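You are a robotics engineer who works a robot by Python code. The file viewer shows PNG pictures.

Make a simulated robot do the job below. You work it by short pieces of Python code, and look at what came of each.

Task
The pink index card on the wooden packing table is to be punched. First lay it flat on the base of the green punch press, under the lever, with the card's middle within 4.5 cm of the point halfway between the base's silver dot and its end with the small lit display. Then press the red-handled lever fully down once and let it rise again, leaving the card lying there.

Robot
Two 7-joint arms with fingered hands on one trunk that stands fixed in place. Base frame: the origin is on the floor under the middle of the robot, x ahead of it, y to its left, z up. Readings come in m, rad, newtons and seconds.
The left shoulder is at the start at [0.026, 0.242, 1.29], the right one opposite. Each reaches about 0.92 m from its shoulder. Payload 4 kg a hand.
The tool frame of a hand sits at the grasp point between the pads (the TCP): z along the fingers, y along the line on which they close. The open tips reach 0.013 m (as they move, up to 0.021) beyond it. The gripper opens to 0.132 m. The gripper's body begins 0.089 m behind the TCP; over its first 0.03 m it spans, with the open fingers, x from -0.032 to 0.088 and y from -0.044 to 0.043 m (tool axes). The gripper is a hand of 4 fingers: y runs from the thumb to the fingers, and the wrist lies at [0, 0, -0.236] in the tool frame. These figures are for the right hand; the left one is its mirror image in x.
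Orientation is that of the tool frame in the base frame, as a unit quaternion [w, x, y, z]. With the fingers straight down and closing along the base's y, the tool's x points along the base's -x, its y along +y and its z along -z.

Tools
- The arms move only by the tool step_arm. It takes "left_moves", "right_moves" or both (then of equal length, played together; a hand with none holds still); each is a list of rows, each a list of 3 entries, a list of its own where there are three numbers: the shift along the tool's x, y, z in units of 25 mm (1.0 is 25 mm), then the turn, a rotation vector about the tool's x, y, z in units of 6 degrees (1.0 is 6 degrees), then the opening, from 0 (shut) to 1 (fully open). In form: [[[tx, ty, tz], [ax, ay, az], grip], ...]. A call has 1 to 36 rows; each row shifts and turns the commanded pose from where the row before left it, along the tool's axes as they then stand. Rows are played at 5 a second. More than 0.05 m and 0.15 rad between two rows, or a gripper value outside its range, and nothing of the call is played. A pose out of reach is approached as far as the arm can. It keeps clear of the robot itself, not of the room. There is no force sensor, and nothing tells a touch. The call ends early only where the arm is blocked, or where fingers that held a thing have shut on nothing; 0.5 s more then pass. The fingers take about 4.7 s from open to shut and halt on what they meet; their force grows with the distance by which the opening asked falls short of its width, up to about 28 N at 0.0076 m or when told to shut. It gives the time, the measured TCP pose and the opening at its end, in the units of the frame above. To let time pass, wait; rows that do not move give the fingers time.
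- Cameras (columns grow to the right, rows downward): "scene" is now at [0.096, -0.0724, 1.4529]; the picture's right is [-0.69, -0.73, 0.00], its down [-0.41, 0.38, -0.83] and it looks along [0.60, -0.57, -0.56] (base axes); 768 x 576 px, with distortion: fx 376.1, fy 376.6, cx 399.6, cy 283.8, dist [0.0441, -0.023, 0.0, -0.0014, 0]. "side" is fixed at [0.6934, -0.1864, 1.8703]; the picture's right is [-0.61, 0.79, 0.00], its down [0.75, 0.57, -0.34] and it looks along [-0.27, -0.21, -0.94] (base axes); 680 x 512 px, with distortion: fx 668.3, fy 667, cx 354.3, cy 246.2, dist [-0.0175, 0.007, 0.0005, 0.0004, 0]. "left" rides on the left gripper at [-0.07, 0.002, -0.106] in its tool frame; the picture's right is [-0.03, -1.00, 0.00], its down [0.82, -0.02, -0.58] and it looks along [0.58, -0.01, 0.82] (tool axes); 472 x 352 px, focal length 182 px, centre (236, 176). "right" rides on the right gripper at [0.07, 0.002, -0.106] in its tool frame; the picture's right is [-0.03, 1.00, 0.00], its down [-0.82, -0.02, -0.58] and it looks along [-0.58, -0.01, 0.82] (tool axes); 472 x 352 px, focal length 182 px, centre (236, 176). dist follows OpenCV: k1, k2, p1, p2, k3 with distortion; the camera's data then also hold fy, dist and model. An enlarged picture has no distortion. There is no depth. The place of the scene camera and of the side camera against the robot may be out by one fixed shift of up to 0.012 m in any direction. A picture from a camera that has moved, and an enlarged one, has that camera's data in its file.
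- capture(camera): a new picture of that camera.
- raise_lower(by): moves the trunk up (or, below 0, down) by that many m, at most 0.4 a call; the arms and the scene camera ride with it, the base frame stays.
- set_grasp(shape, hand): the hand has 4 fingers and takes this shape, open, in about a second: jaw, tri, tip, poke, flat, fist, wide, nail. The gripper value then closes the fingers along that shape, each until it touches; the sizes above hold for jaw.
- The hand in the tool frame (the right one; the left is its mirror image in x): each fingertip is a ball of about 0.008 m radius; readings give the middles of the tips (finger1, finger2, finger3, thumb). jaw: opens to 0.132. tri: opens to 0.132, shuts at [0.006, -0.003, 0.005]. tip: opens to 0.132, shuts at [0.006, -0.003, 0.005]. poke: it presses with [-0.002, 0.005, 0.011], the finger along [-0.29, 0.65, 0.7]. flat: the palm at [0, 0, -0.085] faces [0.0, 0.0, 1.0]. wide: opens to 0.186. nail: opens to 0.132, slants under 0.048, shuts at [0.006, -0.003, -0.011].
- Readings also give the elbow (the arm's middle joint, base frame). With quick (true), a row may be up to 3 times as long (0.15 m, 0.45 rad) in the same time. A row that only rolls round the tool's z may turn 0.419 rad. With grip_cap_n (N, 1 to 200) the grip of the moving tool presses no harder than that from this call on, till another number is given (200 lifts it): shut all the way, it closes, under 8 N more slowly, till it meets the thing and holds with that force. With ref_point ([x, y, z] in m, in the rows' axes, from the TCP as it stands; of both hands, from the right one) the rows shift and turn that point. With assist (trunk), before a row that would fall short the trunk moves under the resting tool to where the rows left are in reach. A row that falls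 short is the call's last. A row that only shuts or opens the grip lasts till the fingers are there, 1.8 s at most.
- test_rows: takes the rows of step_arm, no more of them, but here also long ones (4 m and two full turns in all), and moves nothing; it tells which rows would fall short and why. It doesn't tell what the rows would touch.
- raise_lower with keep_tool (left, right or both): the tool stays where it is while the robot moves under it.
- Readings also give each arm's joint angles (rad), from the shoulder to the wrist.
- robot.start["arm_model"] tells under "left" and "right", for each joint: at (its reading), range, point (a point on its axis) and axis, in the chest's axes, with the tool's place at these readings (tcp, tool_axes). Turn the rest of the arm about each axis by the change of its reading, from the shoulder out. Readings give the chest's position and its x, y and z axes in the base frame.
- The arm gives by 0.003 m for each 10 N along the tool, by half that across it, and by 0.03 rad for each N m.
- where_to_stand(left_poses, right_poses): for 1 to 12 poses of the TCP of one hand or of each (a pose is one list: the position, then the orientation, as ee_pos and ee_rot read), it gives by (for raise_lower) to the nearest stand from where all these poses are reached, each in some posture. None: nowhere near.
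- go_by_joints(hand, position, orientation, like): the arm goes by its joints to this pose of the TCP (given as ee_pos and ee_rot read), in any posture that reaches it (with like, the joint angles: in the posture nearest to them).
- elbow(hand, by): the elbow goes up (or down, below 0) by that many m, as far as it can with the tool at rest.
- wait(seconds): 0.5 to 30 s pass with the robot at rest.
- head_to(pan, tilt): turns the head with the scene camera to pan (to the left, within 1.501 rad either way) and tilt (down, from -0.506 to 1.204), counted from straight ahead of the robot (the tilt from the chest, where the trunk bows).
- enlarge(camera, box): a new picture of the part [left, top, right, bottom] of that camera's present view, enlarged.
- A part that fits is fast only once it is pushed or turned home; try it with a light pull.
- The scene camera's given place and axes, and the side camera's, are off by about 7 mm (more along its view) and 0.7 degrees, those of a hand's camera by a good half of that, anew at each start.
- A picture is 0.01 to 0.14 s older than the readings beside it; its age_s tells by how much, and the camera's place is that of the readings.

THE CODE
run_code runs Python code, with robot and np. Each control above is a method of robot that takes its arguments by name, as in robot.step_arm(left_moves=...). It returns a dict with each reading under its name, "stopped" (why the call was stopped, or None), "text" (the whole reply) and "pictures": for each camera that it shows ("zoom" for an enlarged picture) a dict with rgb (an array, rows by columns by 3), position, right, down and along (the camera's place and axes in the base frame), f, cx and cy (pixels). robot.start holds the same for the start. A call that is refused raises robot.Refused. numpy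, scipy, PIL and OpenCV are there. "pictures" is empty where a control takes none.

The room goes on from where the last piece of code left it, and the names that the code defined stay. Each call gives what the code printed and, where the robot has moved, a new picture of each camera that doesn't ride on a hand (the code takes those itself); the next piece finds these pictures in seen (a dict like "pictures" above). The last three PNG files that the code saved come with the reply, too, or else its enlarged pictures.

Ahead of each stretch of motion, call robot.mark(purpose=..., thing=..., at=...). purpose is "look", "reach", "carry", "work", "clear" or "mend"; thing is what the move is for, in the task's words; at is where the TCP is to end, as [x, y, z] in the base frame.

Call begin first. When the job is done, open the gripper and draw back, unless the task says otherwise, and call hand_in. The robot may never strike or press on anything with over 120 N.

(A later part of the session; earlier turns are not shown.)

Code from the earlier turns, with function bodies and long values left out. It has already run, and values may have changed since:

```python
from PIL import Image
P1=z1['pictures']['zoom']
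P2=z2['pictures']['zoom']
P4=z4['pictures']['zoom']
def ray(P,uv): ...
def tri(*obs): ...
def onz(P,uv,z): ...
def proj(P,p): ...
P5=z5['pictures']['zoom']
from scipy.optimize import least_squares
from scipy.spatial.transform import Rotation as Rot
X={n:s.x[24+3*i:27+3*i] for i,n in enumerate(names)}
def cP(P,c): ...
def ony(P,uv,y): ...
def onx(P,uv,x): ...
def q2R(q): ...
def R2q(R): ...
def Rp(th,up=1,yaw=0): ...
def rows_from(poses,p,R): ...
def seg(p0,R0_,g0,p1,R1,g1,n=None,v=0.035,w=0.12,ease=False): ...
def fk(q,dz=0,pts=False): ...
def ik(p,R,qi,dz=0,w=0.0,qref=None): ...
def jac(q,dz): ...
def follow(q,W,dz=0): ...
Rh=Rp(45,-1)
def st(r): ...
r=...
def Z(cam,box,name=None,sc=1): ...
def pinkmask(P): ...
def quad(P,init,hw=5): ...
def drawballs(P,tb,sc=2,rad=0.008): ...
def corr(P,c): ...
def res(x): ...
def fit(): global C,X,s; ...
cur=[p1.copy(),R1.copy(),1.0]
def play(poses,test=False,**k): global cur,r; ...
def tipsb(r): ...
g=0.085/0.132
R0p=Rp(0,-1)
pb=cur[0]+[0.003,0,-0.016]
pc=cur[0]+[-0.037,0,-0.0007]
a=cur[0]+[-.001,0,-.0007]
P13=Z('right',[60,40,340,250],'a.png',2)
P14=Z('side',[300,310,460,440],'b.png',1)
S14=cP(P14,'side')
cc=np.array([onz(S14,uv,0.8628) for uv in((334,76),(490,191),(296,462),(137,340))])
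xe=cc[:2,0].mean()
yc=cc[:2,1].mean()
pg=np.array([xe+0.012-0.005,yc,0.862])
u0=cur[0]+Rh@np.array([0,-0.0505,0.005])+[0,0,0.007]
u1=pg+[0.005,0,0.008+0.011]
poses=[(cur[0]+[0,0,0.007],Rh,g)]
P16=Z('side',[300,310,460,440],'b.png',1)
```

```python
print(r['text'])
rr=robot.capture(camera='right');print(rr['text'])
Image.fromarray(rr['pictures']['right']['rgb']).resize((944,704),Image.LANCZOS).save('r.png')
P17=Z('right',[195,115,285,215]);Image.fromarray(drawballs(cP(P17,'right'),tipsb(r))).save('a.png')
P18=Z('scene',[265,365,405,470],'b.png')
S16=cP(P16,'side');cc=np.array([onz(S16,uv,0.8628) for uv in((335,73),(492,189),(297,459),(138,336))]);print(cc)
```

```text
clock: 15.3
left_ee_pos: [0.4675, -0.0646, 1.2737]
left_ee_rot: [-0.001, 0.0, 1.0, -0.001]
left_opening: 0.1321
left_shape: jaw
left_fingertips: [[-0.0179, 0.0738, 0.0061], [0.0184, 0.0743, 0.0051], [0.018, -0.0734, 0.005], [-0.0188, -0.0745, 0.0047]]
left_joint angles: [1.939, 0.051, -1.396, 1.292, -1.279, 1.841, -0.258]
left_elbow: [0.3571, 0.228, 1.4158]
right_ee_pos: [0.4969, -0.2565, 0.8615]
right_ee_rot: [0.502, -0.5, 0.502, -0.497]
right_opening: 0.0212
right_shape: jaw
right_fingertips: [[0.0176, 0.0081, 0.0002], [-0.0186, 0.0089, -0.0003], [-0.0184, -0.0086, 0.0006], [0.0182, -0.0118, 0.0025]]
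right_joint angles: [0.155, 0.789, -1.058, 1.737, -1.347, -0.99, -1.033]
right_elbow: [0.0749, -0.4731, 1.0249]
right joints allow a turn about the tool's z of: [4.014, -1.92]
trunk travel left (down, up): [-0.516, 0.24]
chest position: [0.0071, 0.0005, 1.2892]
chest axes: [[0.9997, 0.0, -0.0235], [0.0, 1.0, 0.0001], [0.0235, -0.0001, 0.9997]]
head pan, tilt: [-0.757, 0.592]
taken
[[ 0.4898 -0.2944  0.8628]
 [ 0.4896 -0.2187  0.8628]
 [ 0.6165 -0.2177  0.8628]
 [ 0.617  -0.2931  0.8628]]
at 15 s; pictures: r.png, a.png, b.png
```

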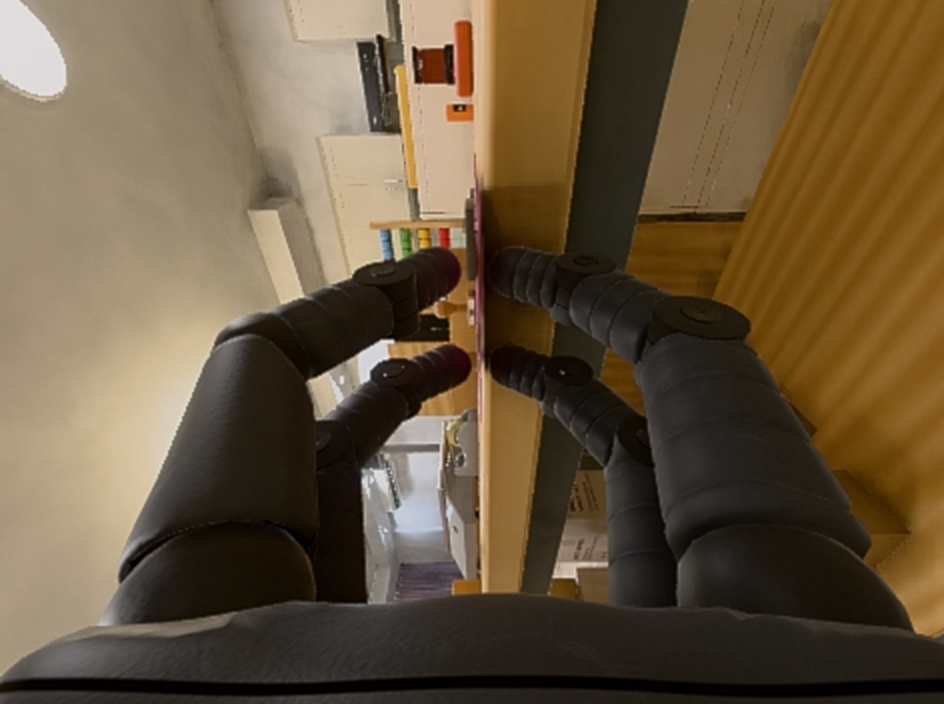

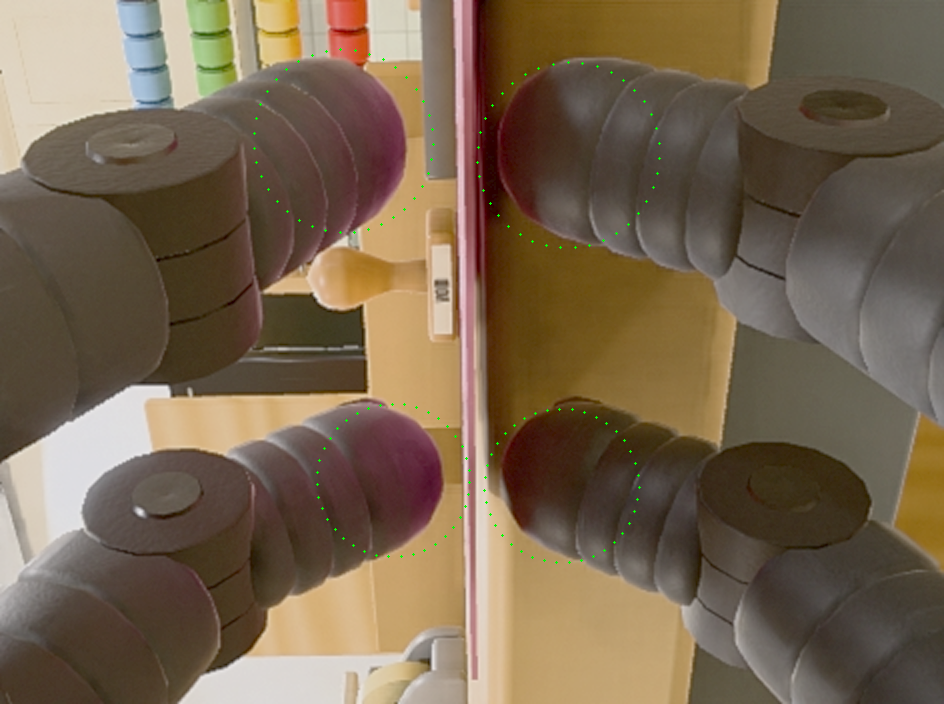

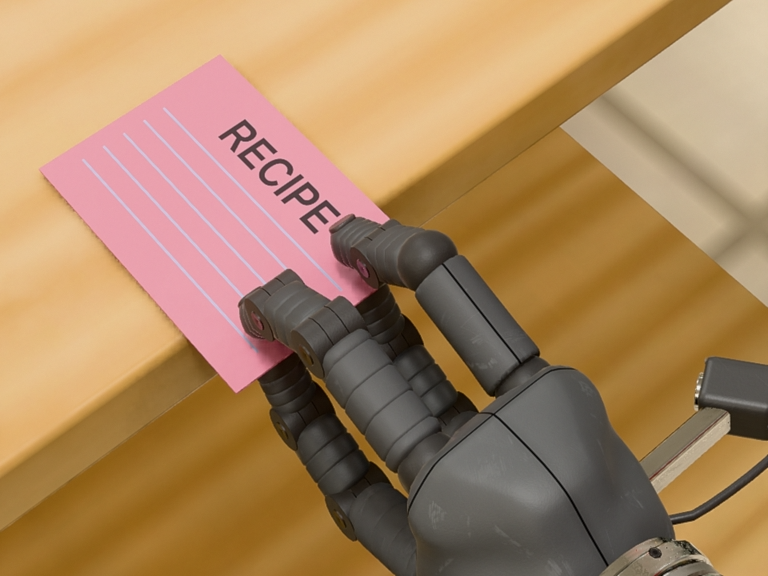

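```python
r=robot.wait(seconds=0.5);st(r)
P17=Z('right',[130,70,350,240],'a.png',2)
```

```text
stopped None clock 15.9 pos [ 0.497  -0.2564  0.8616] z [ 1.     0.003 -0.003] y [-0.003  0.007 -1.   ] open 0.0217
 q [0.155, 0.789, -1.058, 1.737, -1.346, -0.99, -1.035] chest [0.0071, 0.0005, 1.2892]
 tips tool [[0.0181, 0.0194, 0.0044], [-0.0181, 0.0189, 0.0043], [-0.0179, -0.0207, 0.0063], [0.0183, -0.0192, 0.0051]]
 tips base [[0.5014, -0.2744, 0.8421], [0.5012, -0.2382, 0.8428], [0.5033, -0.2386, 0.8824], [0.5022, -0.2748, 0.8807]]
at 16 s; pictures: scene, side, a.png
```

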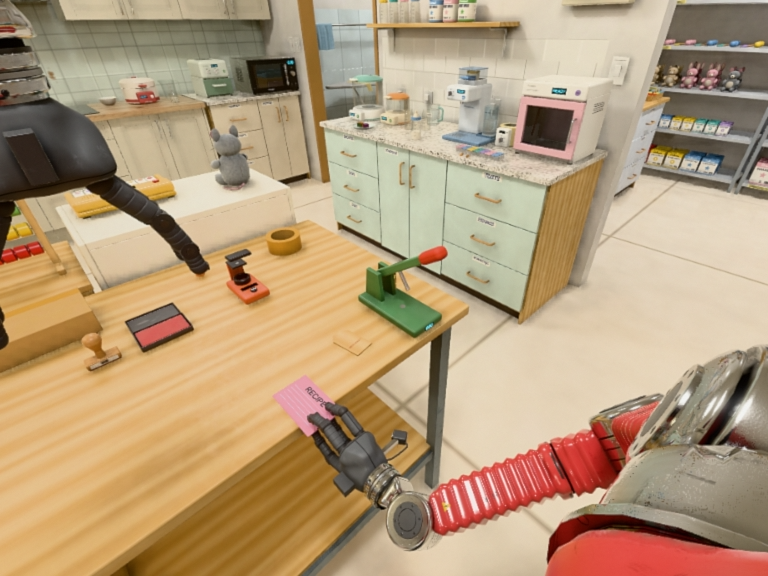

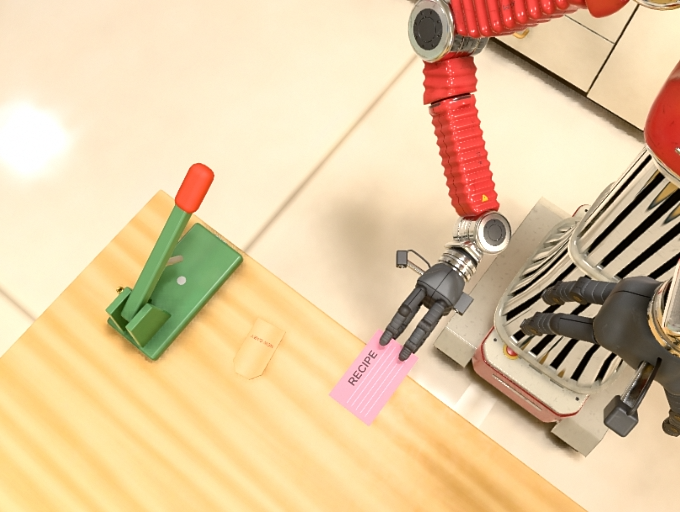

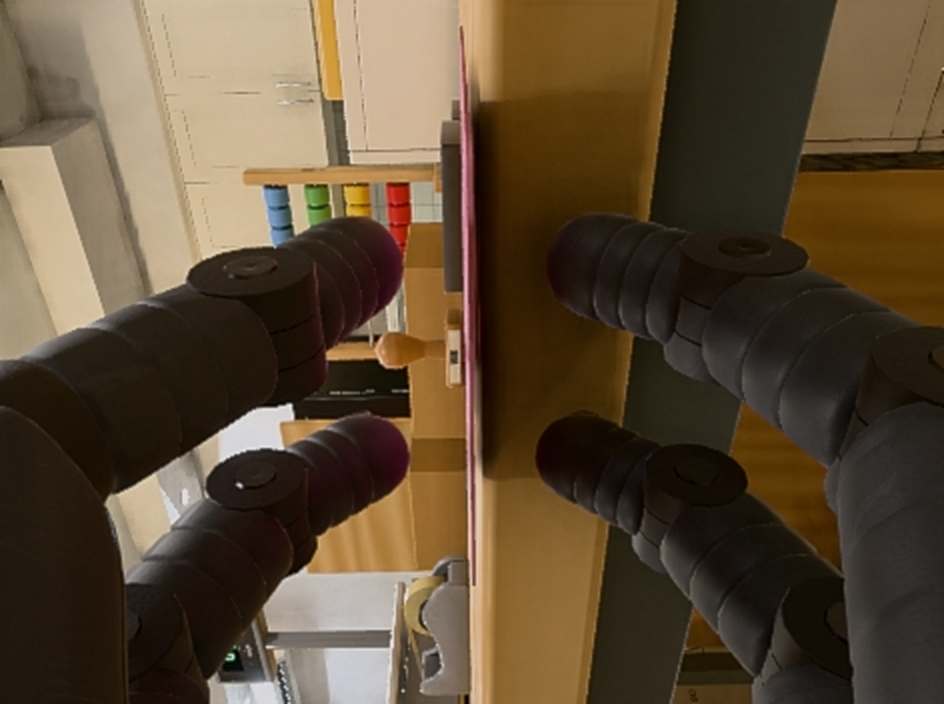

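```python
pg2=cur[0]+[0.001,0,0.0005]
robot.mark(purpose='reach',thing='pink index card',at=list(map(float,pg2)))
play([(pg2,R0p,0.12),(pg2,R0p,0.0),(pg2,R0p,0.0),(pg2,R0p,0.0)],grip_cap_n=14)
P17=Z('right',[130,70,350,240],'a.png',2)
P16=Z('side',[300,310,460,440],'b.png',1)
```

```text
cmd [ 0.4989 -0.2564  0.8625] z [1. 0. 0.]
stopped None clock 18.0 pos [ 0.4994 -0.2575  0.863 ] z [ 1.     0.003 -0.001] y [-0.001  0.005 -1.   ] open 0.0001
 q [0.159, 0.789, -1.056, 1.735, -1.344, -0.988, -1.035] chest [0.0071, 0.0006, 1.2892]
 tips tool [[0.0184, 0.0077, 0.0049], [-0.0182, 0.0061, 0.0046], [-0.0178, -0.0062, 0.005], [0.0187, -0.0048, 0.005]]
 tips base [[0.5043, -0.2758, 0.8552], [0.5039, -0.2393, 0.857], [0.5044, -0.2397, 0.8693], [0.5045, -0.2762, 0.8677]]
at 18 s; pictures: scene, side, a.png, b.png
```

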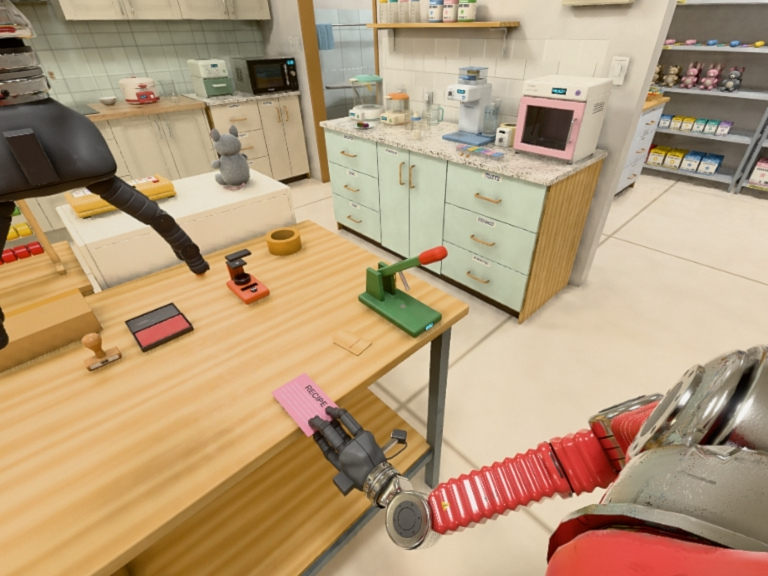

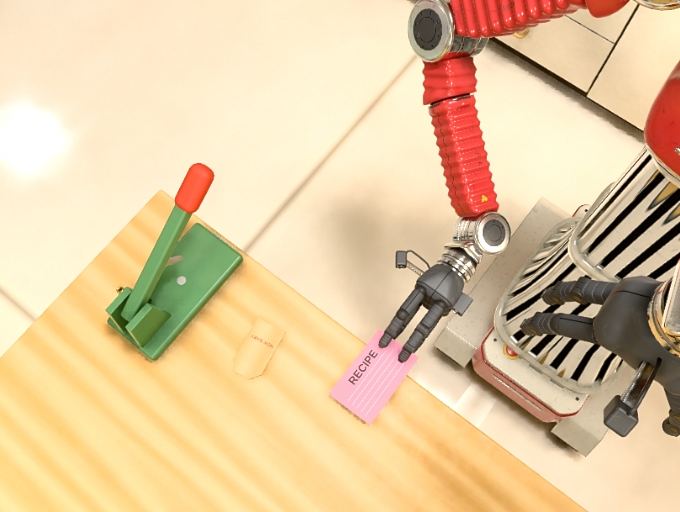

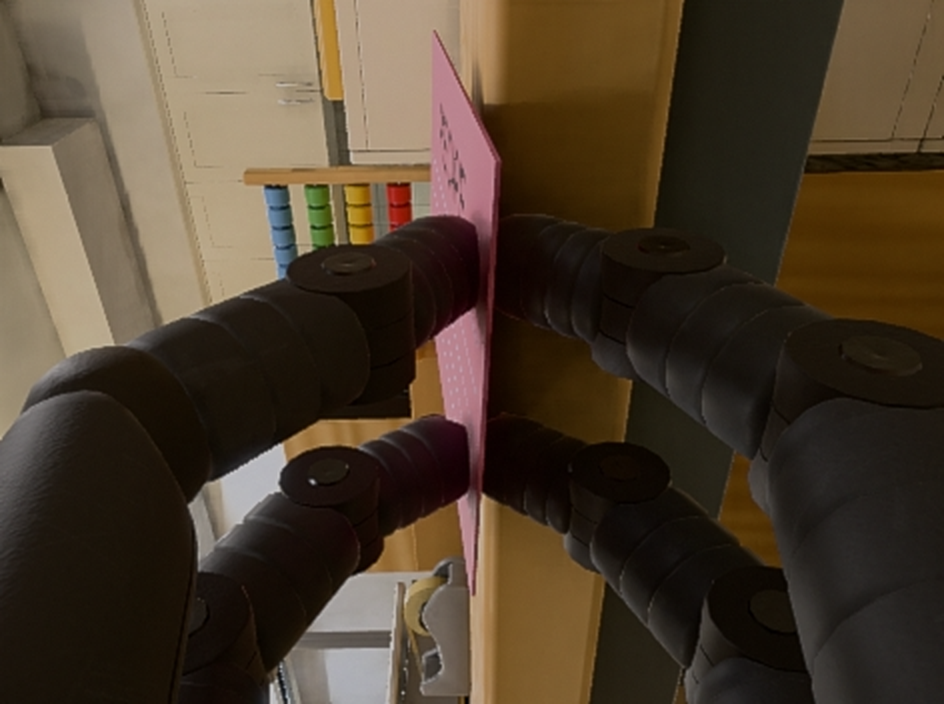

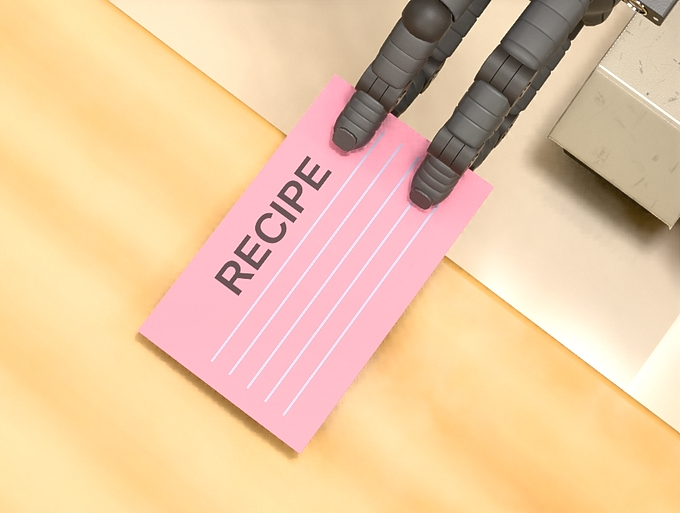

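```python
S1,S2,S5,S4=cP(P1,'scene'),cP(P2,'side'),cP(P5,'right'),cP(P4,'scene')
zb=X['dot'][2];yb=X['dot'][1]
print('display',tri((S1,(500,463)),(S5,(217,76))))
print('upright front bottom',onz(S1,(277,345),zb),onz(S2,(319,385),zb))
print('base bottom',onz(S1,(432,520),0.8615),onz(S1,(559,433),0.8615))
print('edge side',onz(S2,(680,384),0.8615),onz(S2,(500,242),0.8615),onz(S2,(320,109),0.8615))
a=cur[0].copy();pe=np.array([0.503,-0.47,0.910])
robot.mark(purpose='carry',thing='pink index card',at=[0.51,float(yb),0.886])
way=[a+[0,0,.006],a+[0,-.002,.015],a+[0,-.010,.026],a+[0,-.026,.036],a+[0,-.050,.043],a+[.001,-.08,.047],a+[.002,-.112,.0475],a+[.002,-.144,.0475],a+[.003,-.174,.0475],a+[.004,-.198,.0475],pe]
play([(w,R0p,0.0) for w in way])
P17=Z('right',[130,40,370,240],'a.png',2)
P16=Z('side',[130,210,370,390],'b.png',1)
P18=Z('scene',[305,270,475,400],'c.png')
```

```text
display (array([ 0.5306, -0.5833,  0.8704]), [0.0, 0.0])
upright front bottom [ 0.6683 -0.5584  0.8837] [ 0.6707 -0.5577  0.8837]
base bottom [ 0.5322 -0.5365  0.8615] [ 0.5317 -0.63    0.8615]
edge side [ 0.522  -0.3731  0.8615] [ 0.5183 -0.5355  0.8615] [ 0.5197 -0.7044  0.8615]
cmd [ 0.503 -0.47   0.91 ] z [1. 0. 0.]
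stopped None clock 20.8 pos [ 0.5036 -0.4703  0.9073] z [1.    0.002 0.   ] y [-0.     0.002 -1.   ] open 0.0001
 q [0.119, 1.213, -0.967, 1.662, -1.459, -0.885, -0.497] chest [0.0071, 0.0006, 1.2887]
 tips tool [[0.0184, 0.0077, 0.0049], [-0.0182, 0.0061, 0.0046], [-0.0174, -0.0077, 0.0045], [0.0187, -0.0048, 0.005]]
 tips base [[0.5085, -0.4887, 0.8996], [0.5082, -0.4521, 0.9012], [0.5081, -0.4529, 0.915], [0.5086, -0.489, 0.9121]]
at 21 s; pictures: scene, side, a.png, b.png, c.png
```

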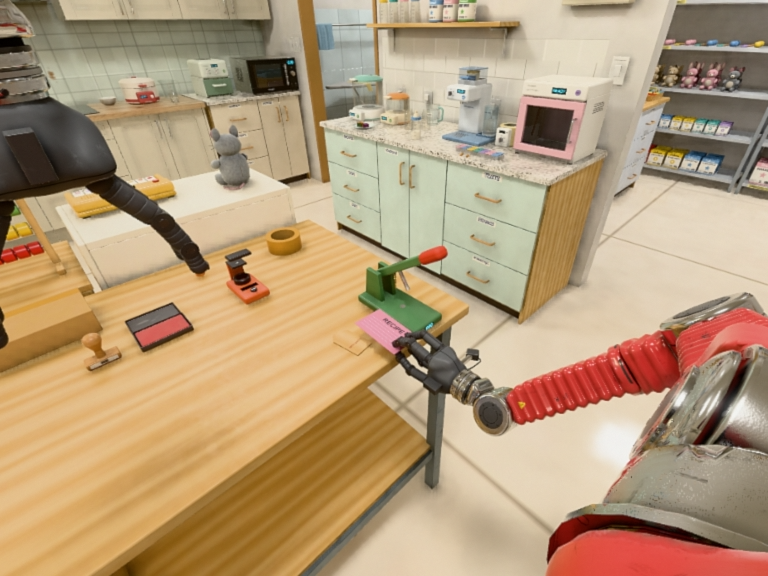

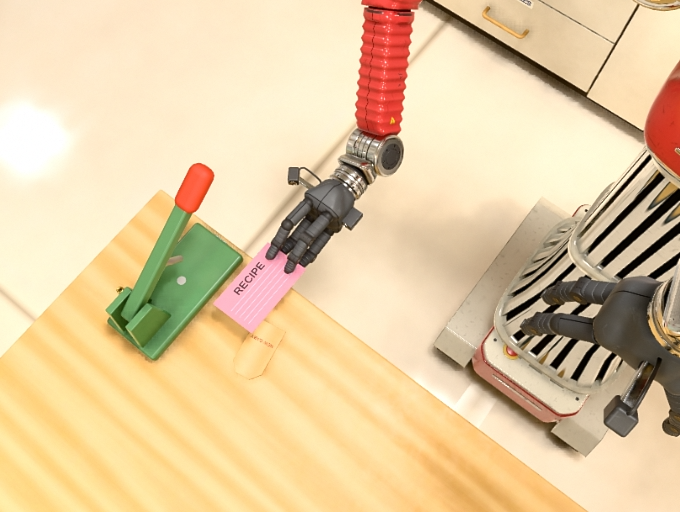

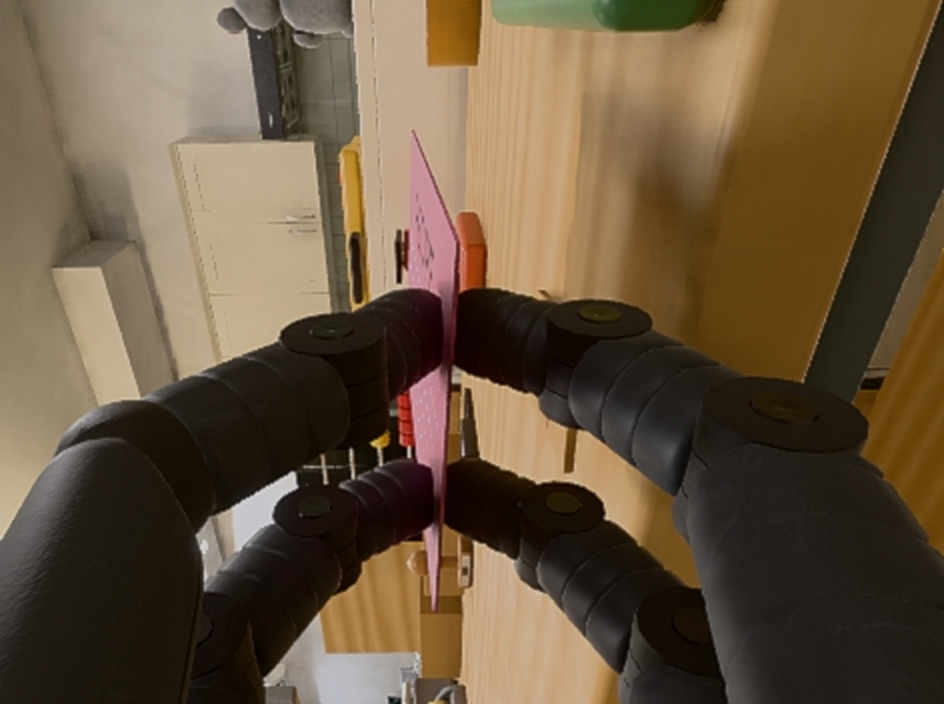

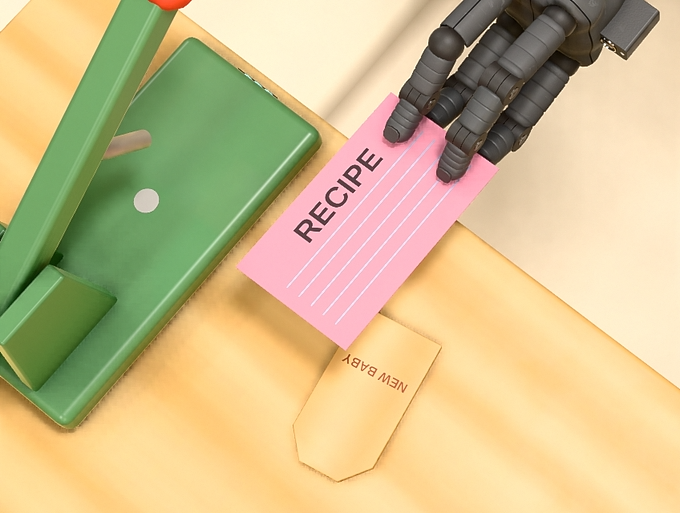

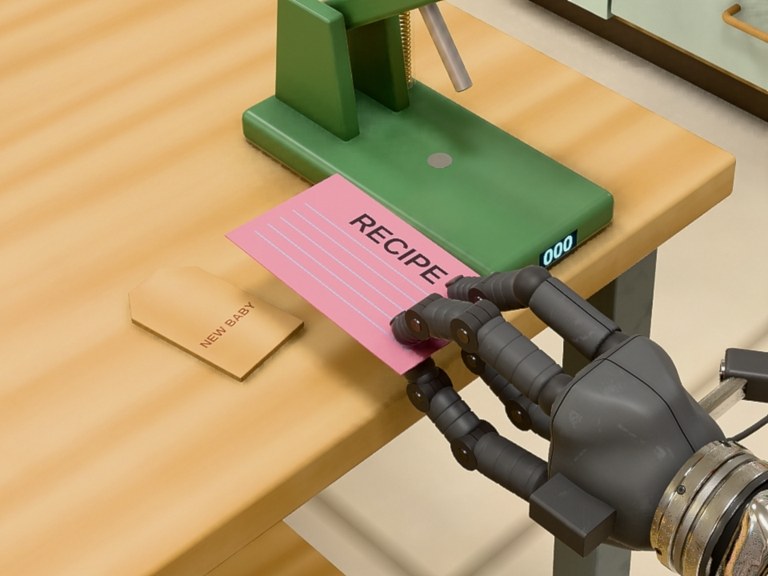

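```python
A_,B_,C_=cP(P17,'right'),cP(P16,'side'),cP(P18,'scene')
cs=[tri((A_,(456/2,243/2)),(B_,(391,92))),tri((A_,(434/2,610/2)),(B_,(498,168)),(C_,(401,374))),tri((B_,(346,350)),(C_,(224,236))),tri((A_,(413/2,130/2)),(B_,(237,267)),(C_,(337,173)))]
for c in cs:print(c)
cc=np.array([c[0] for c in cs]);pm=np.array(r['right_ee_pos']);Rm=q2R(r['right_ee_rot'])
cl=(cc-pm)@Rm;print(cl)
ax=(cc[2]+cc[3]-cc[0]-cc[1]);ay=(cc[1]+cc[2]-cc[0]-cc[3]);print(np.degrees(np.arctan2(ax[2],ax[0])),np.degrees(np.arctan2(ax[1],ax[0])),np.degrees(np.arctan2(ay[2],ay[1])))
print('dot',tri((B_,(147,200.5)),(C_,(439.5,160.5))))
print('base corner',onx(A_,(610/2,15/2),0.532),onx(A_,(712/2,10/2),0.532), 'table edge',onz(A_,(745/2,100/2),.8615))
```

```text
(array([ 0.4934, -0.5078,  0.9071]), [0.0005, 0.0005])
(array([ 0.4924, -0.4327,  0.9108]), [0.0007, 0.0005, 0.0002])
(array([ 0.6193, -0.431 ,  0.919 ]), [0.0004, 0.0004])
(array([ 0.6202, -0.5068,  0.9157]), [0.0003, 0.0003, 0.0004])
[[ 0.0375  0.0001 -0.0103]
 [-0.0377 -0.0035 -0.0111]
 [-0.0391 -0.0116  0.1158]
 [ 0.0368 -0.0085  0.1165]]
3.7731939552307057 0.5995601479990839 2.6717389014641912
dot (array([ 0.6194, -0.5818,  0.8842]), [0.0003, 0.0003])
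base corner [ 0.532  -0.5341  0.8797] [ 0.532  -0.5345  0.8625] table edge [ 0.5129 -0.523   0.8615]
at 21 s; pictures: none, as the robot has not moved
```

```python
print('cam',P17['position'],'joint',ony(A_,(300,157.5),-0.4887-0.008),ony(A_,(785/2,405/2),-0.4887-0.009))
Rl=Rot.from_euler('xyz',[-2.7,3.9,-0.4],degrees=True).as_matrix()@R0p
pl=np.array([0.5125,-0.5825,0.8905])
robot.mark(purpose='carry',thing='pink index card',at=[0.5125,-0.5825,0.885])
a=cur[0].copy();rv=Rot.from_matrix(R0p.T@Rl).as_rotvec()
way=[[.504,-.485,.910],[.505,-.508,.909],[.507,-.533,.907],[.509,-.556,.904],[.511,-.573,.900],[.512,-.581,.895],pl]
play([(np.array(w),R0p@Rot.from_rotvec(rv*min(1,(i+1)/6)).as_matrix(),0.0) for i,w in enumerate(way)])
P17=Z('right',[110,0,380,240],'a.png',2)
P16=Z('side',[110,180,300,340],'b.png',1)
P18=Z('scene',[355,265,495,370],'c.png')
print(P17['position'])
```

```text
cam [ 0.3967 -0.5403  0.9071] joint [ 0.4919 -0.4967  0.8849] [ 0.4613 -0.4977  0.8709]
cmd [ 0.5125 -0.5825  0.8905] z [ 0.9977 -0.007  -0.068 ]
stopped None clock 22.7 pos [ 0.5133 -0.585   0.8884] z [ 0.9977 -0.0097 -0.0677] y [-0.0681 -0.0497 -0.9964] open 0.0001
 q [0.178, 1.241, -0.988, 1.346, -1.684, -0.782, -0.133] chest [0.0071, 0.0005, 1.2887]
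 tips tool [[0.0184, 0.0077, 0.0049], [-0.0182, 0.0061, 0.0046], [-0.0174, -0.0077, 0.0045], [0.0187, -0.0048, 0.005]]
 tips base [[0.5175, -0.6038, 0.8813], [0.5176, -0.5672, 0.8811], [0.5184, -0.5673, 0.8949], [0.5185, -0.6035, 0.8938]]
[ 0.4072 -0.6528  0.8965]
at 23 s; pictures: scene, side, a.png, b.png, c.png
```

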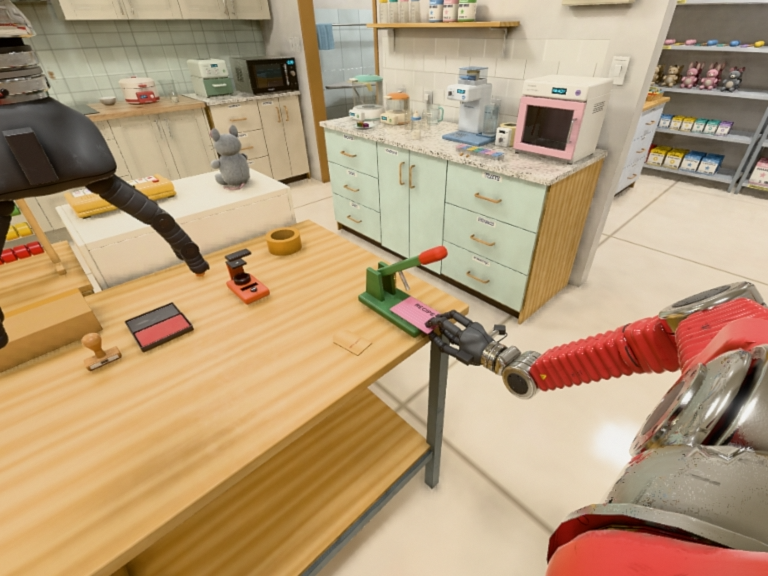

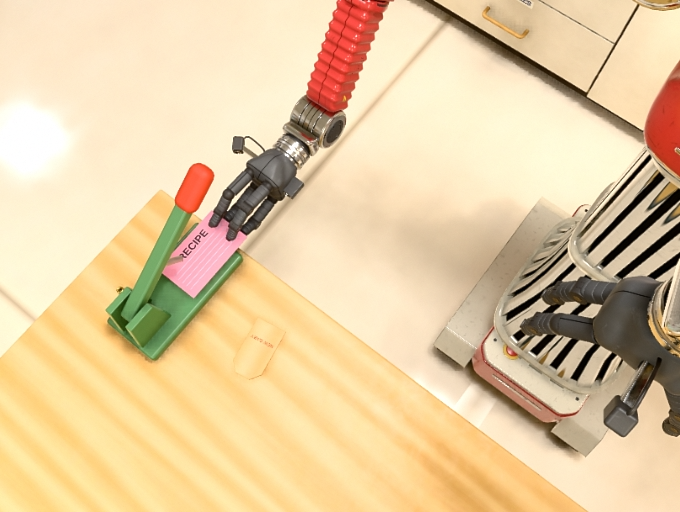

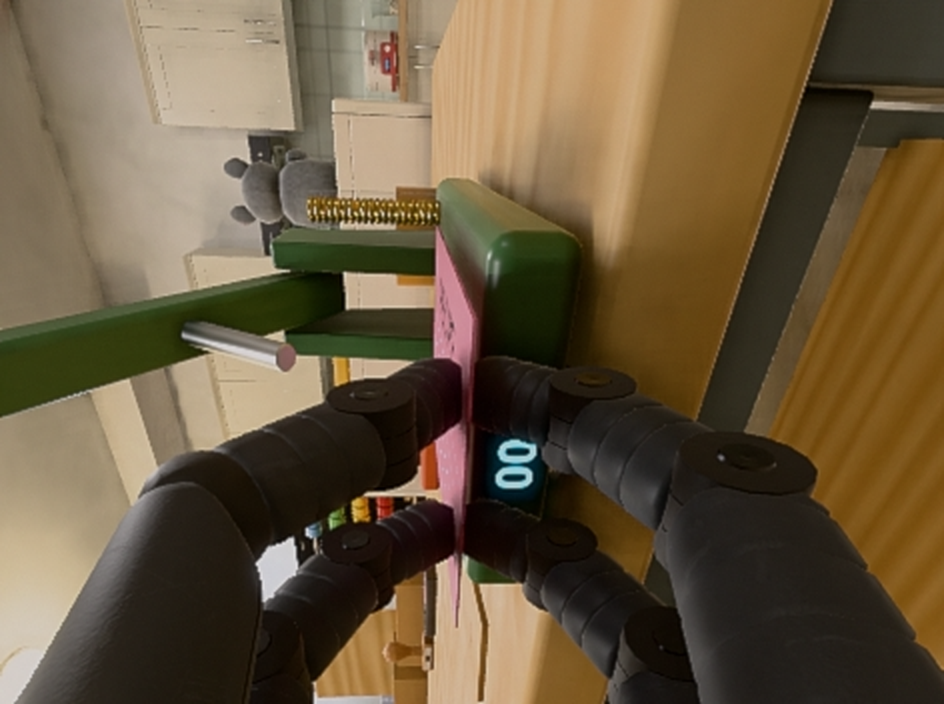

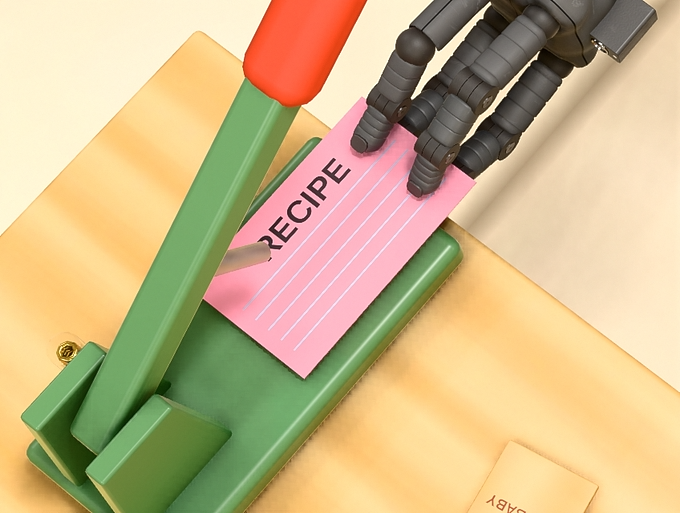

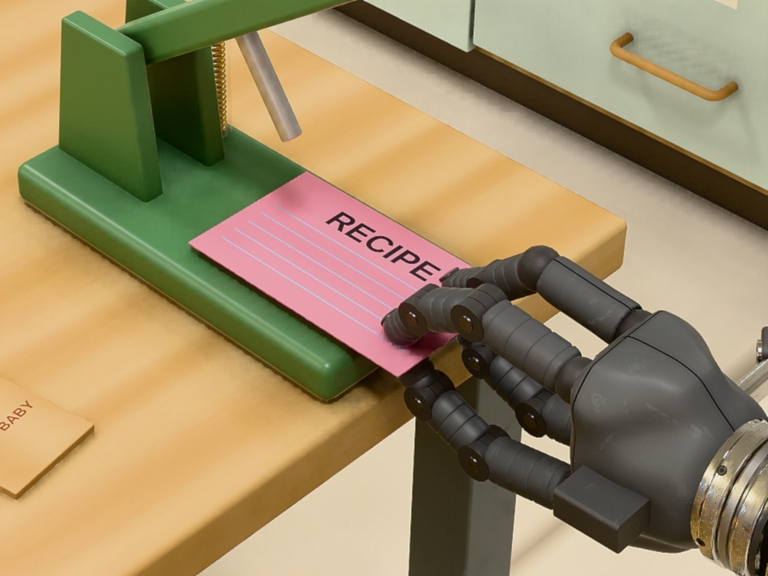

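```python
A_,B_,C_=cP(P17,'right'),cP(P16,'side'),cP(P18,'scene')
cs=[tri((A_,(474/2,320/2)),(B_,(361,96))),tri((A_,(456/2,626/2)),(B_,(476,182)),(C_,(397,377))),tri((B_,(304,378)),(C_,(189,243))),tri((A_,(438/2,231/2)),(C_,(307,171)))]
for c in cs:print(c)
Hpress=A_
gap=np.mean([c[0][2] for c in cs])-0.001-0.884;print(gap);assert 0.002<gap<0.007
pl2=cur[0]+[0.0015,0.002,-(gap-0.0003)]
robot.mark(purpose='carry',thing='pink index card',at=list(map(float,pl2)))
go=0.014/0.132
play([((cur[0]+pl2)/2,Rl,0.0),(pl2,Rl,0.0),(pl2,Rl,0.0),(pl2,Rl,go),(pl2,Rl,go)])
P17=Z('right',[110,0,380,240],'a.png',2)
P16=Z('side',[110,180,300,340],'b.png',1)
P18=Z('scene',[355,265,495,370],'c.png')
```

```text
(array([ 0.5021, -0.622 ,  0.8885]), [0.0007, 0.0007])
(array([ 0.5026, -0.5462,  0.8883]), [0.0003, 0.0004, 0.0004])
(array([ 0.6294, -0.5462,  0.8885]), [0.0003, 0.0003])
(array([ 0.6292, -0.6206,  0.8886]), [0.0012, 0.0012])
0.003459591495351466
cmd [ 0.514  -0.5805  0.8873] z [ 0.9977 -0.007  -0.068 ]
stopped None clock 24.7 pos [ 0.5141 -0.5819  0.8856] z [ 0.9977 -0.0097 -0.0677] y [-0.0681 -0.0497 -0.9964] open 0.0141
 q [0.182, 1.23, -0.986, 1.34, -1.688, -0.78, -0.136] chest [0.0071, 0.0005, 1.2887]
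 tips tool [[0.0172, 0.0147, 0.0055], [-0.0181, 0.0139, 0.0049], [-0.0174, -0.0155, 0.0047], [0.0181, -0.0151, 0.0051]]
 tips base [[0.5185, -0.5999, 0.8714], [0.5182, -0.5646, 0.8705], [0.52, -0.5638, 0.8999], [0.5201, -0.5993, 0.9012]]
at 25 s; pictures: scene, side, a.png, b.png, c.png
```

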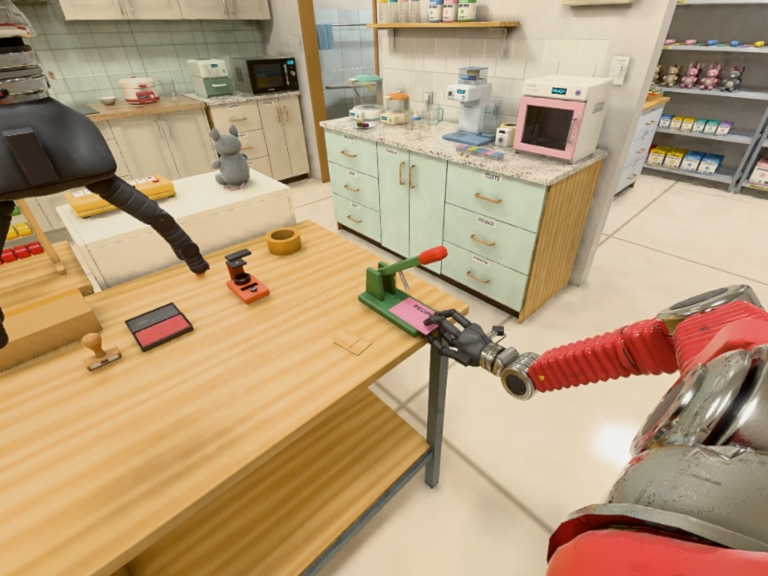

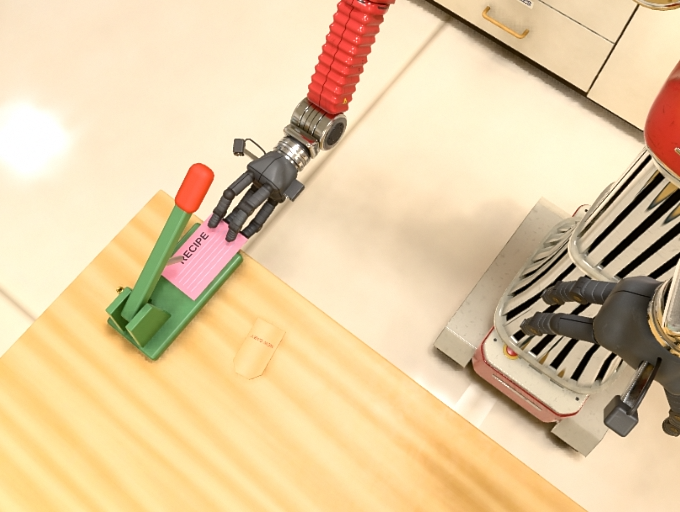

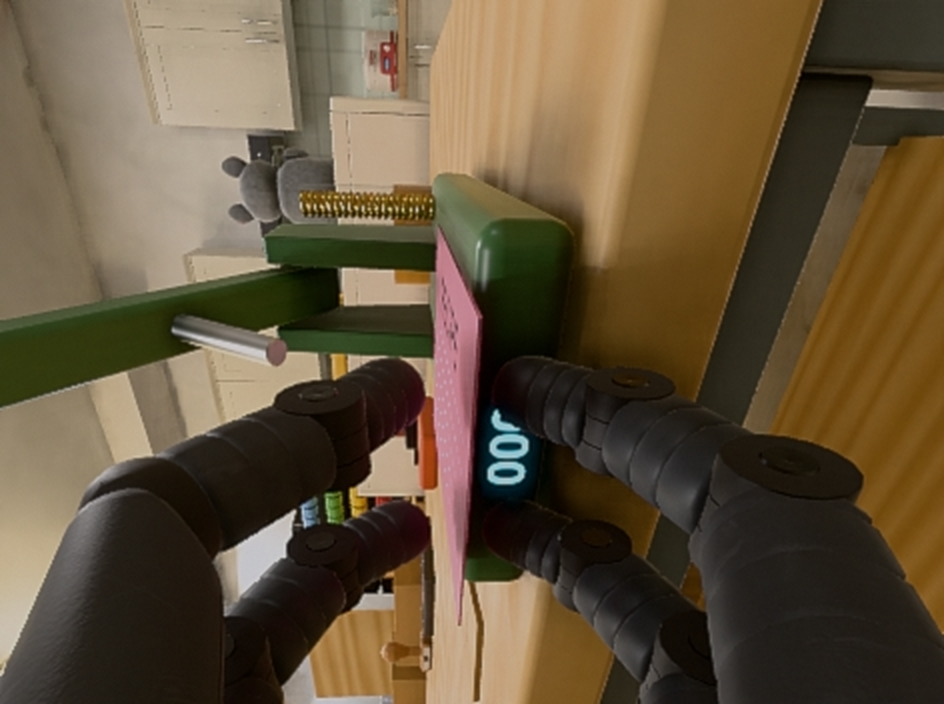

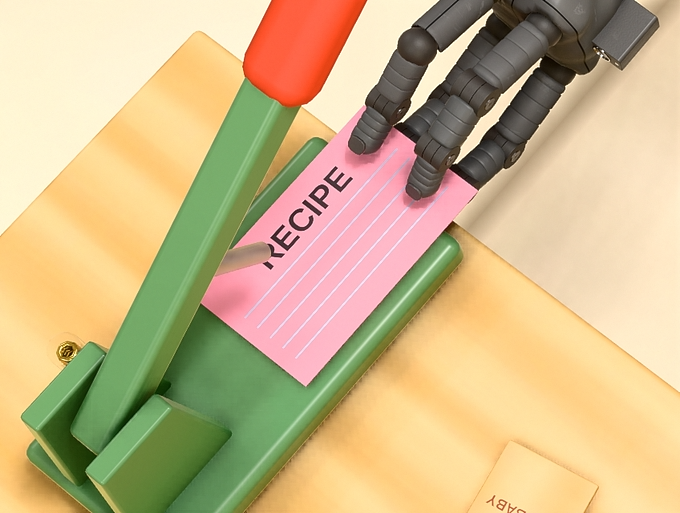

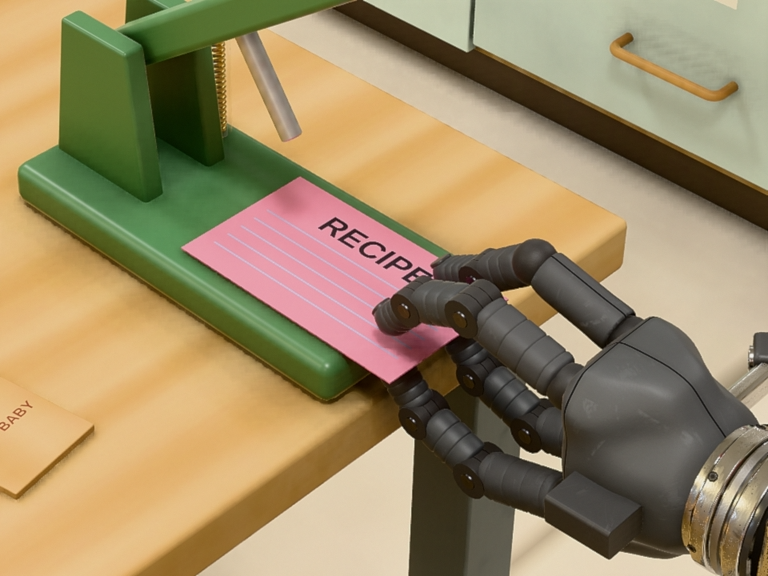

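```python
PL1=Z('scene',[355,235,455,310],'a.png');PL2=Z('side',[140,155,260,245],'b.png')
PL3=robot.capture(camera='right')['pictures']['right'];Image.fromarray(PL3['rgb']).resize((944,704),Image.LANCZOS).save('c.png')
A_=cP(P17,'right')
print('pin tip',tri((A_,(276/2,351/2)),(cP(P18,'scene'),(291,136)),(cP(P16,'side'),(268,252))))
print('pin root',tri((A_,(178/2,327/2)),(cP(P18,'scene'),(243,28))),ony(A_,(178/2,327/2),-0.582))
B_=cP(P16,'side');C_=cP(P18,'scene')
print('card',onz(B_,(307,387),.885),onz(B_,(478,191),.885),onz(C_,(300,177),.885),onz(C_,(181,248),.885),onz(C_,(388,384),.885))
```

```text
pin tip (array([ 0.5992, -0.5814,  0.9435]), [0.0012, 0.0011, 0.0017])
pin root (array([ 0.6297, -0.5818,  0.9865]), [0.0, 0.0]) [ 0.6289 -0.582   0.9861]
card [ 0.6315 -0.5436  0.885 ] [ 0.5047 -0.5437  0.885 ] [ 0.6326 -0.6201  0.885 ] [ 0.6326 -0.5438  0.885 ] [ 0.5052 -0.5432  0.885 ]
at 25 s; pictures: a.png, b.png, c.png
```

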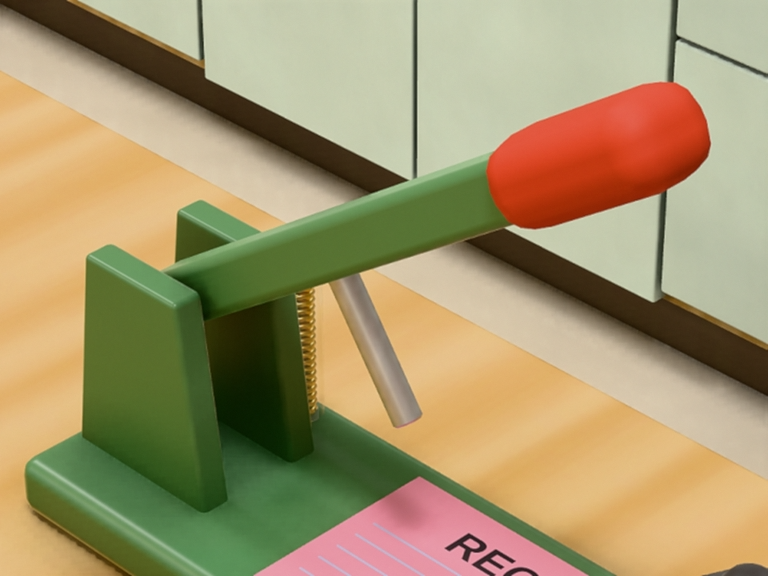

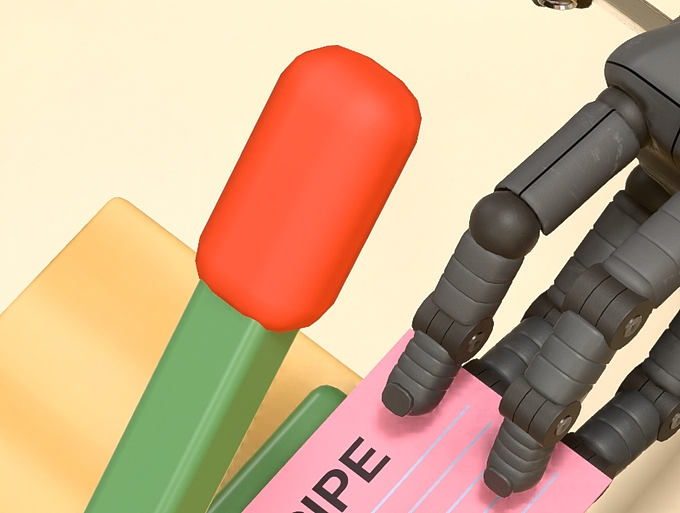

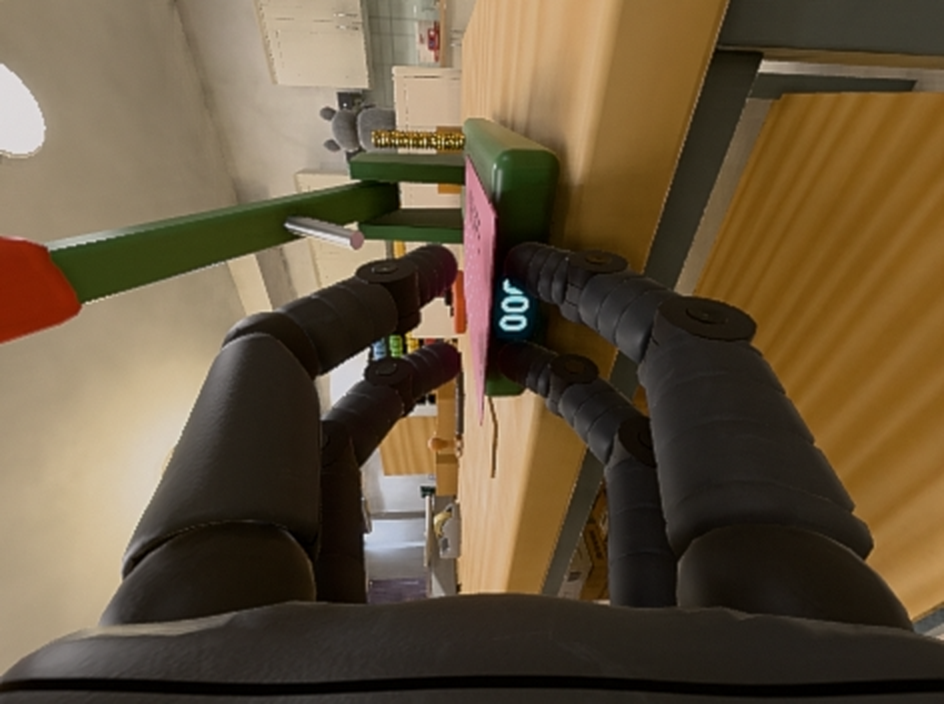

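```python
L1,L2,L3=cP(PL1,'scene'),cP(PL2,'side'),cP(PL3,'right')
print('upright top',ony(L1,(87,256),-0.5585),ony(L1,(188,308),-0.5585),'bottom',onz(L1,(82,436),.884),onz(L1,(213,513),.884))
sl=[(L1,uv) for uv in((489,170),(495,148),(513,133),(570,110),(632,87),(666,82),(688,91),(705,118),(710,145),(698,169),(666,190),(610,210),(555,226),(525,228),(505,218))]
sl+=[(L2,uv) for uv in((336,45),(302,51),(282,72),(240,152),(200,232),(196,270),(226,303),(270,329),(303,327),(333,305),(375,225),(414,148),(421,117),(408,85),(368,55))]
sl+=[(L3,np.array(uv)/2) for uv in((5,236),(45,245),(78,310),(40,331),(5,341))]
sl2=[(L1,uv) for uv in((250,237),(360,198),(480,156),(250,305),(400,258),(495,229))]+[(L2,uv) for uv in((198,285),(140,402),(90,503),(296,337),(255,418),(212,502))]+[(L3,np.array(uv)/2) for uv in((60,242),(200,210),(90,302),(230,258))]
def sdf(p,c,h,rad,ang):
    e=np.array([-np.cos(ang),0,np.sin(ang)]);n=np.array([np.sin(ang),0,np.cos(ang)])
    q=np.abs((p-c)@np.column_stack([e,[0,1,0],n]))-(h-rad)
    return np.linalg.norm(np.maximum(q,0),axis=1)+np.minimum(q.max(1),0)-rad
def rs(x):
    c=x[:3];ang=x[7];o_=[]
    for P,uv in sl:
        o,d=ray(P,uv);t=(c-o)@d+np.linspace(-.06,.06,400);o_.append(sdf(o+t[:,None]*d,c,x[3:6],x[6],ang).min())
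    for P,uv in sl2:
        o,d=ray(P,uv);t=(c-o)@d+np.linspace(-.1,.3,2000);o_.append(sdf(o+t[:,None]*d,c,np.array([.3,x[8],x[9]]),.003,ang).min())
    return np.array(o_)/.001
f=least_squares(rs,[.527,-.582,1.068,.035,.017,.015,.012,.61,.01,.008],diff_step=1e-4);print(f.x,np.degrees(f.x[7]),np.abs(f.fun).max())
hc=f.x[:3];ang0=f.x[7]
def Rk(th):
    th=np.radians(th);z=np.array([np.cos(th),0,-np.sin(th)]);y=np.array([0,1.,0]);return np.column_stack([np.cross(y,z),y,z])
qn=np.array(r['right_joint angles'])
for th in(60,75,85):
  for flip in(0,180):
    Rf=Rot.from_euler('z',flip,degrees=True).as_matrix()
    W=[([0.46,-0.582,0.888],Rl),([0.43,-0.582,1.08],Rk(th*.7)@Rf),([0.54,-0.582,1.11],Rk(th)@Rf),([0.51,-0.582,0.97],Rk(th)@Rf)]
    o,mm=follow(qn,W);print(th,flip,round(mm,2),[a.round(2).tolist() for a in o[1:]])
    play([(p,R,0) for p,R in W],test=True)
```

```text
upright top [ 0.7264 -0.5585  0.959 ] [ 0.6759 -0.5585  0.9616] bottom [ 0.7332 -0.5556  0.884 ] [ 0.6681 -0.5582  0.884 ]
[ 0.5273 -0.5818  1.0678  0.035   0.0173  0.0141  0.0128  0.6085  0.0106
  0.0095] 34.86402420703529 1.1708067257749244
60 0 0.18 [[0.26, 2.12, -0.9, 2.03, -0.44, -0.02, 0.77], [-0.45, 2.39, -0.31, 1.59, -0.25, 0.4, 1.0], [-0.7, 2.21, -0.22, 1.63, -0.3, 0.14, 0.92]]
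every row is in reach
right fingertips at the last pose, as now bent (base frame): [[0.498, -0.567, 0.955], [0.529, -0.568, 0.973], [0.529, -0.597, 0.973], [0.498, -0.597, 0.955]]
60 180 0.36 [[0.06, 2.21, -0.84, 2.03, -1.42, -0.16, -1.31], [-0.36, 2.12, -0.09, 1.59, -0.97, 0.58, -1.63], [-0.66, 2.07, -0.11, 1.63, -1.08, 0.24, -1.57]]
every row is in reach
right fingertips at the last pose, as now bent (base frame): [[0.529, -0.597, 0.973], [0.498, -0.596, 0.955], [0.498, -0.567, 0.955], [0.529, -0.567, 0.973]]
75 0 -0.12 [[-0.06, 2.29, -0.71, 1.97, 0.14, 0.11, 0.38], [-0.71, 2.69, -0.48, 1.36, 0.26, 0.75, 0.75], [-0.89, 2.54, -0.36, 1.46, 0.28, 0.45, 0.64]]
every row is in reach
right fingertips at the last pose, as now bent (base frame): [[0.495, -0.567, 0.959], [0.53, -0.568, 0.968], [0.53, -0.597, 0.968], [0.495, -0.597, 0.959]]
75 180 -0.35 [[-0.18, 2.39, -0.72, 1.97, -2.11, -0.2, -0.43], [-0.88, 2.91, -0.79, 1.36, -2.3, -0.91, 0.41], [-1.03, 2.77, -0.61, 1.46, -2.18, -0.62, 0.19]]
right hand would fall short: row 3, 4 (row 3: joint 2, 5 at its end (1 is at the shoulder); short by 0.048 m and 0.175 rad; another posture of the arm reaches the last pose; with assist the robot looks for a place from which the rows are in reach)
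right fingertips at the last pose, as now bent (base frame): [[0.53, -0.597, 0.968], [0.495, -0.596, 0.959], [0.495, -0.567, 0.959], [0.53, -0.567, 0.968]]
85 0 -0.27 [[-0.26, 2.45, -0.67, 1.92, 0.49, 0.24, 0.18], [-0.9, 2.83, -0.65, 1.17, 0.46, 1.03, 0.71], [-1.06, 2.74, -0.53, 1.3, 0.53, 0.74, 0.6]]
every row is in reach
right fingertips at the last pose, as now bent (base frame): [[0.493, -0.567, 0.962], [0.529, -0.568, 0.965], [0.529, -0.597, 0.965], [0.494, -0.597, 0.962]]
85 180 -0.33 [[-0.33, 2.52, -0.69, 1.92, -2.34, -0.3, -0.09], [-0.96, 2.9, -0.78, 1.17, -2.49, -1.08, 0.61], [-1.12, 2.82, -0.64, 1.3, -2.4, -0.8, 0.48]]
right hand would fall short: row 3, 4 (row 3: joint 2, 5 at its end (1 is at the shoulder); short by 0.08 m and 0.314 rad; another posture of the arm reaches the last pose; with assist the robot looks for a place from which the rows are in reach)
right fingertips at the last pose, as now bent (base frame): [[0.529, -0.597, 0.965], [0.494, -0.596, 0.962], [0.493, -0.567, 0.962], [0.529, -0.567, 0.965]]
at 25 s; pictures: scene, side
```

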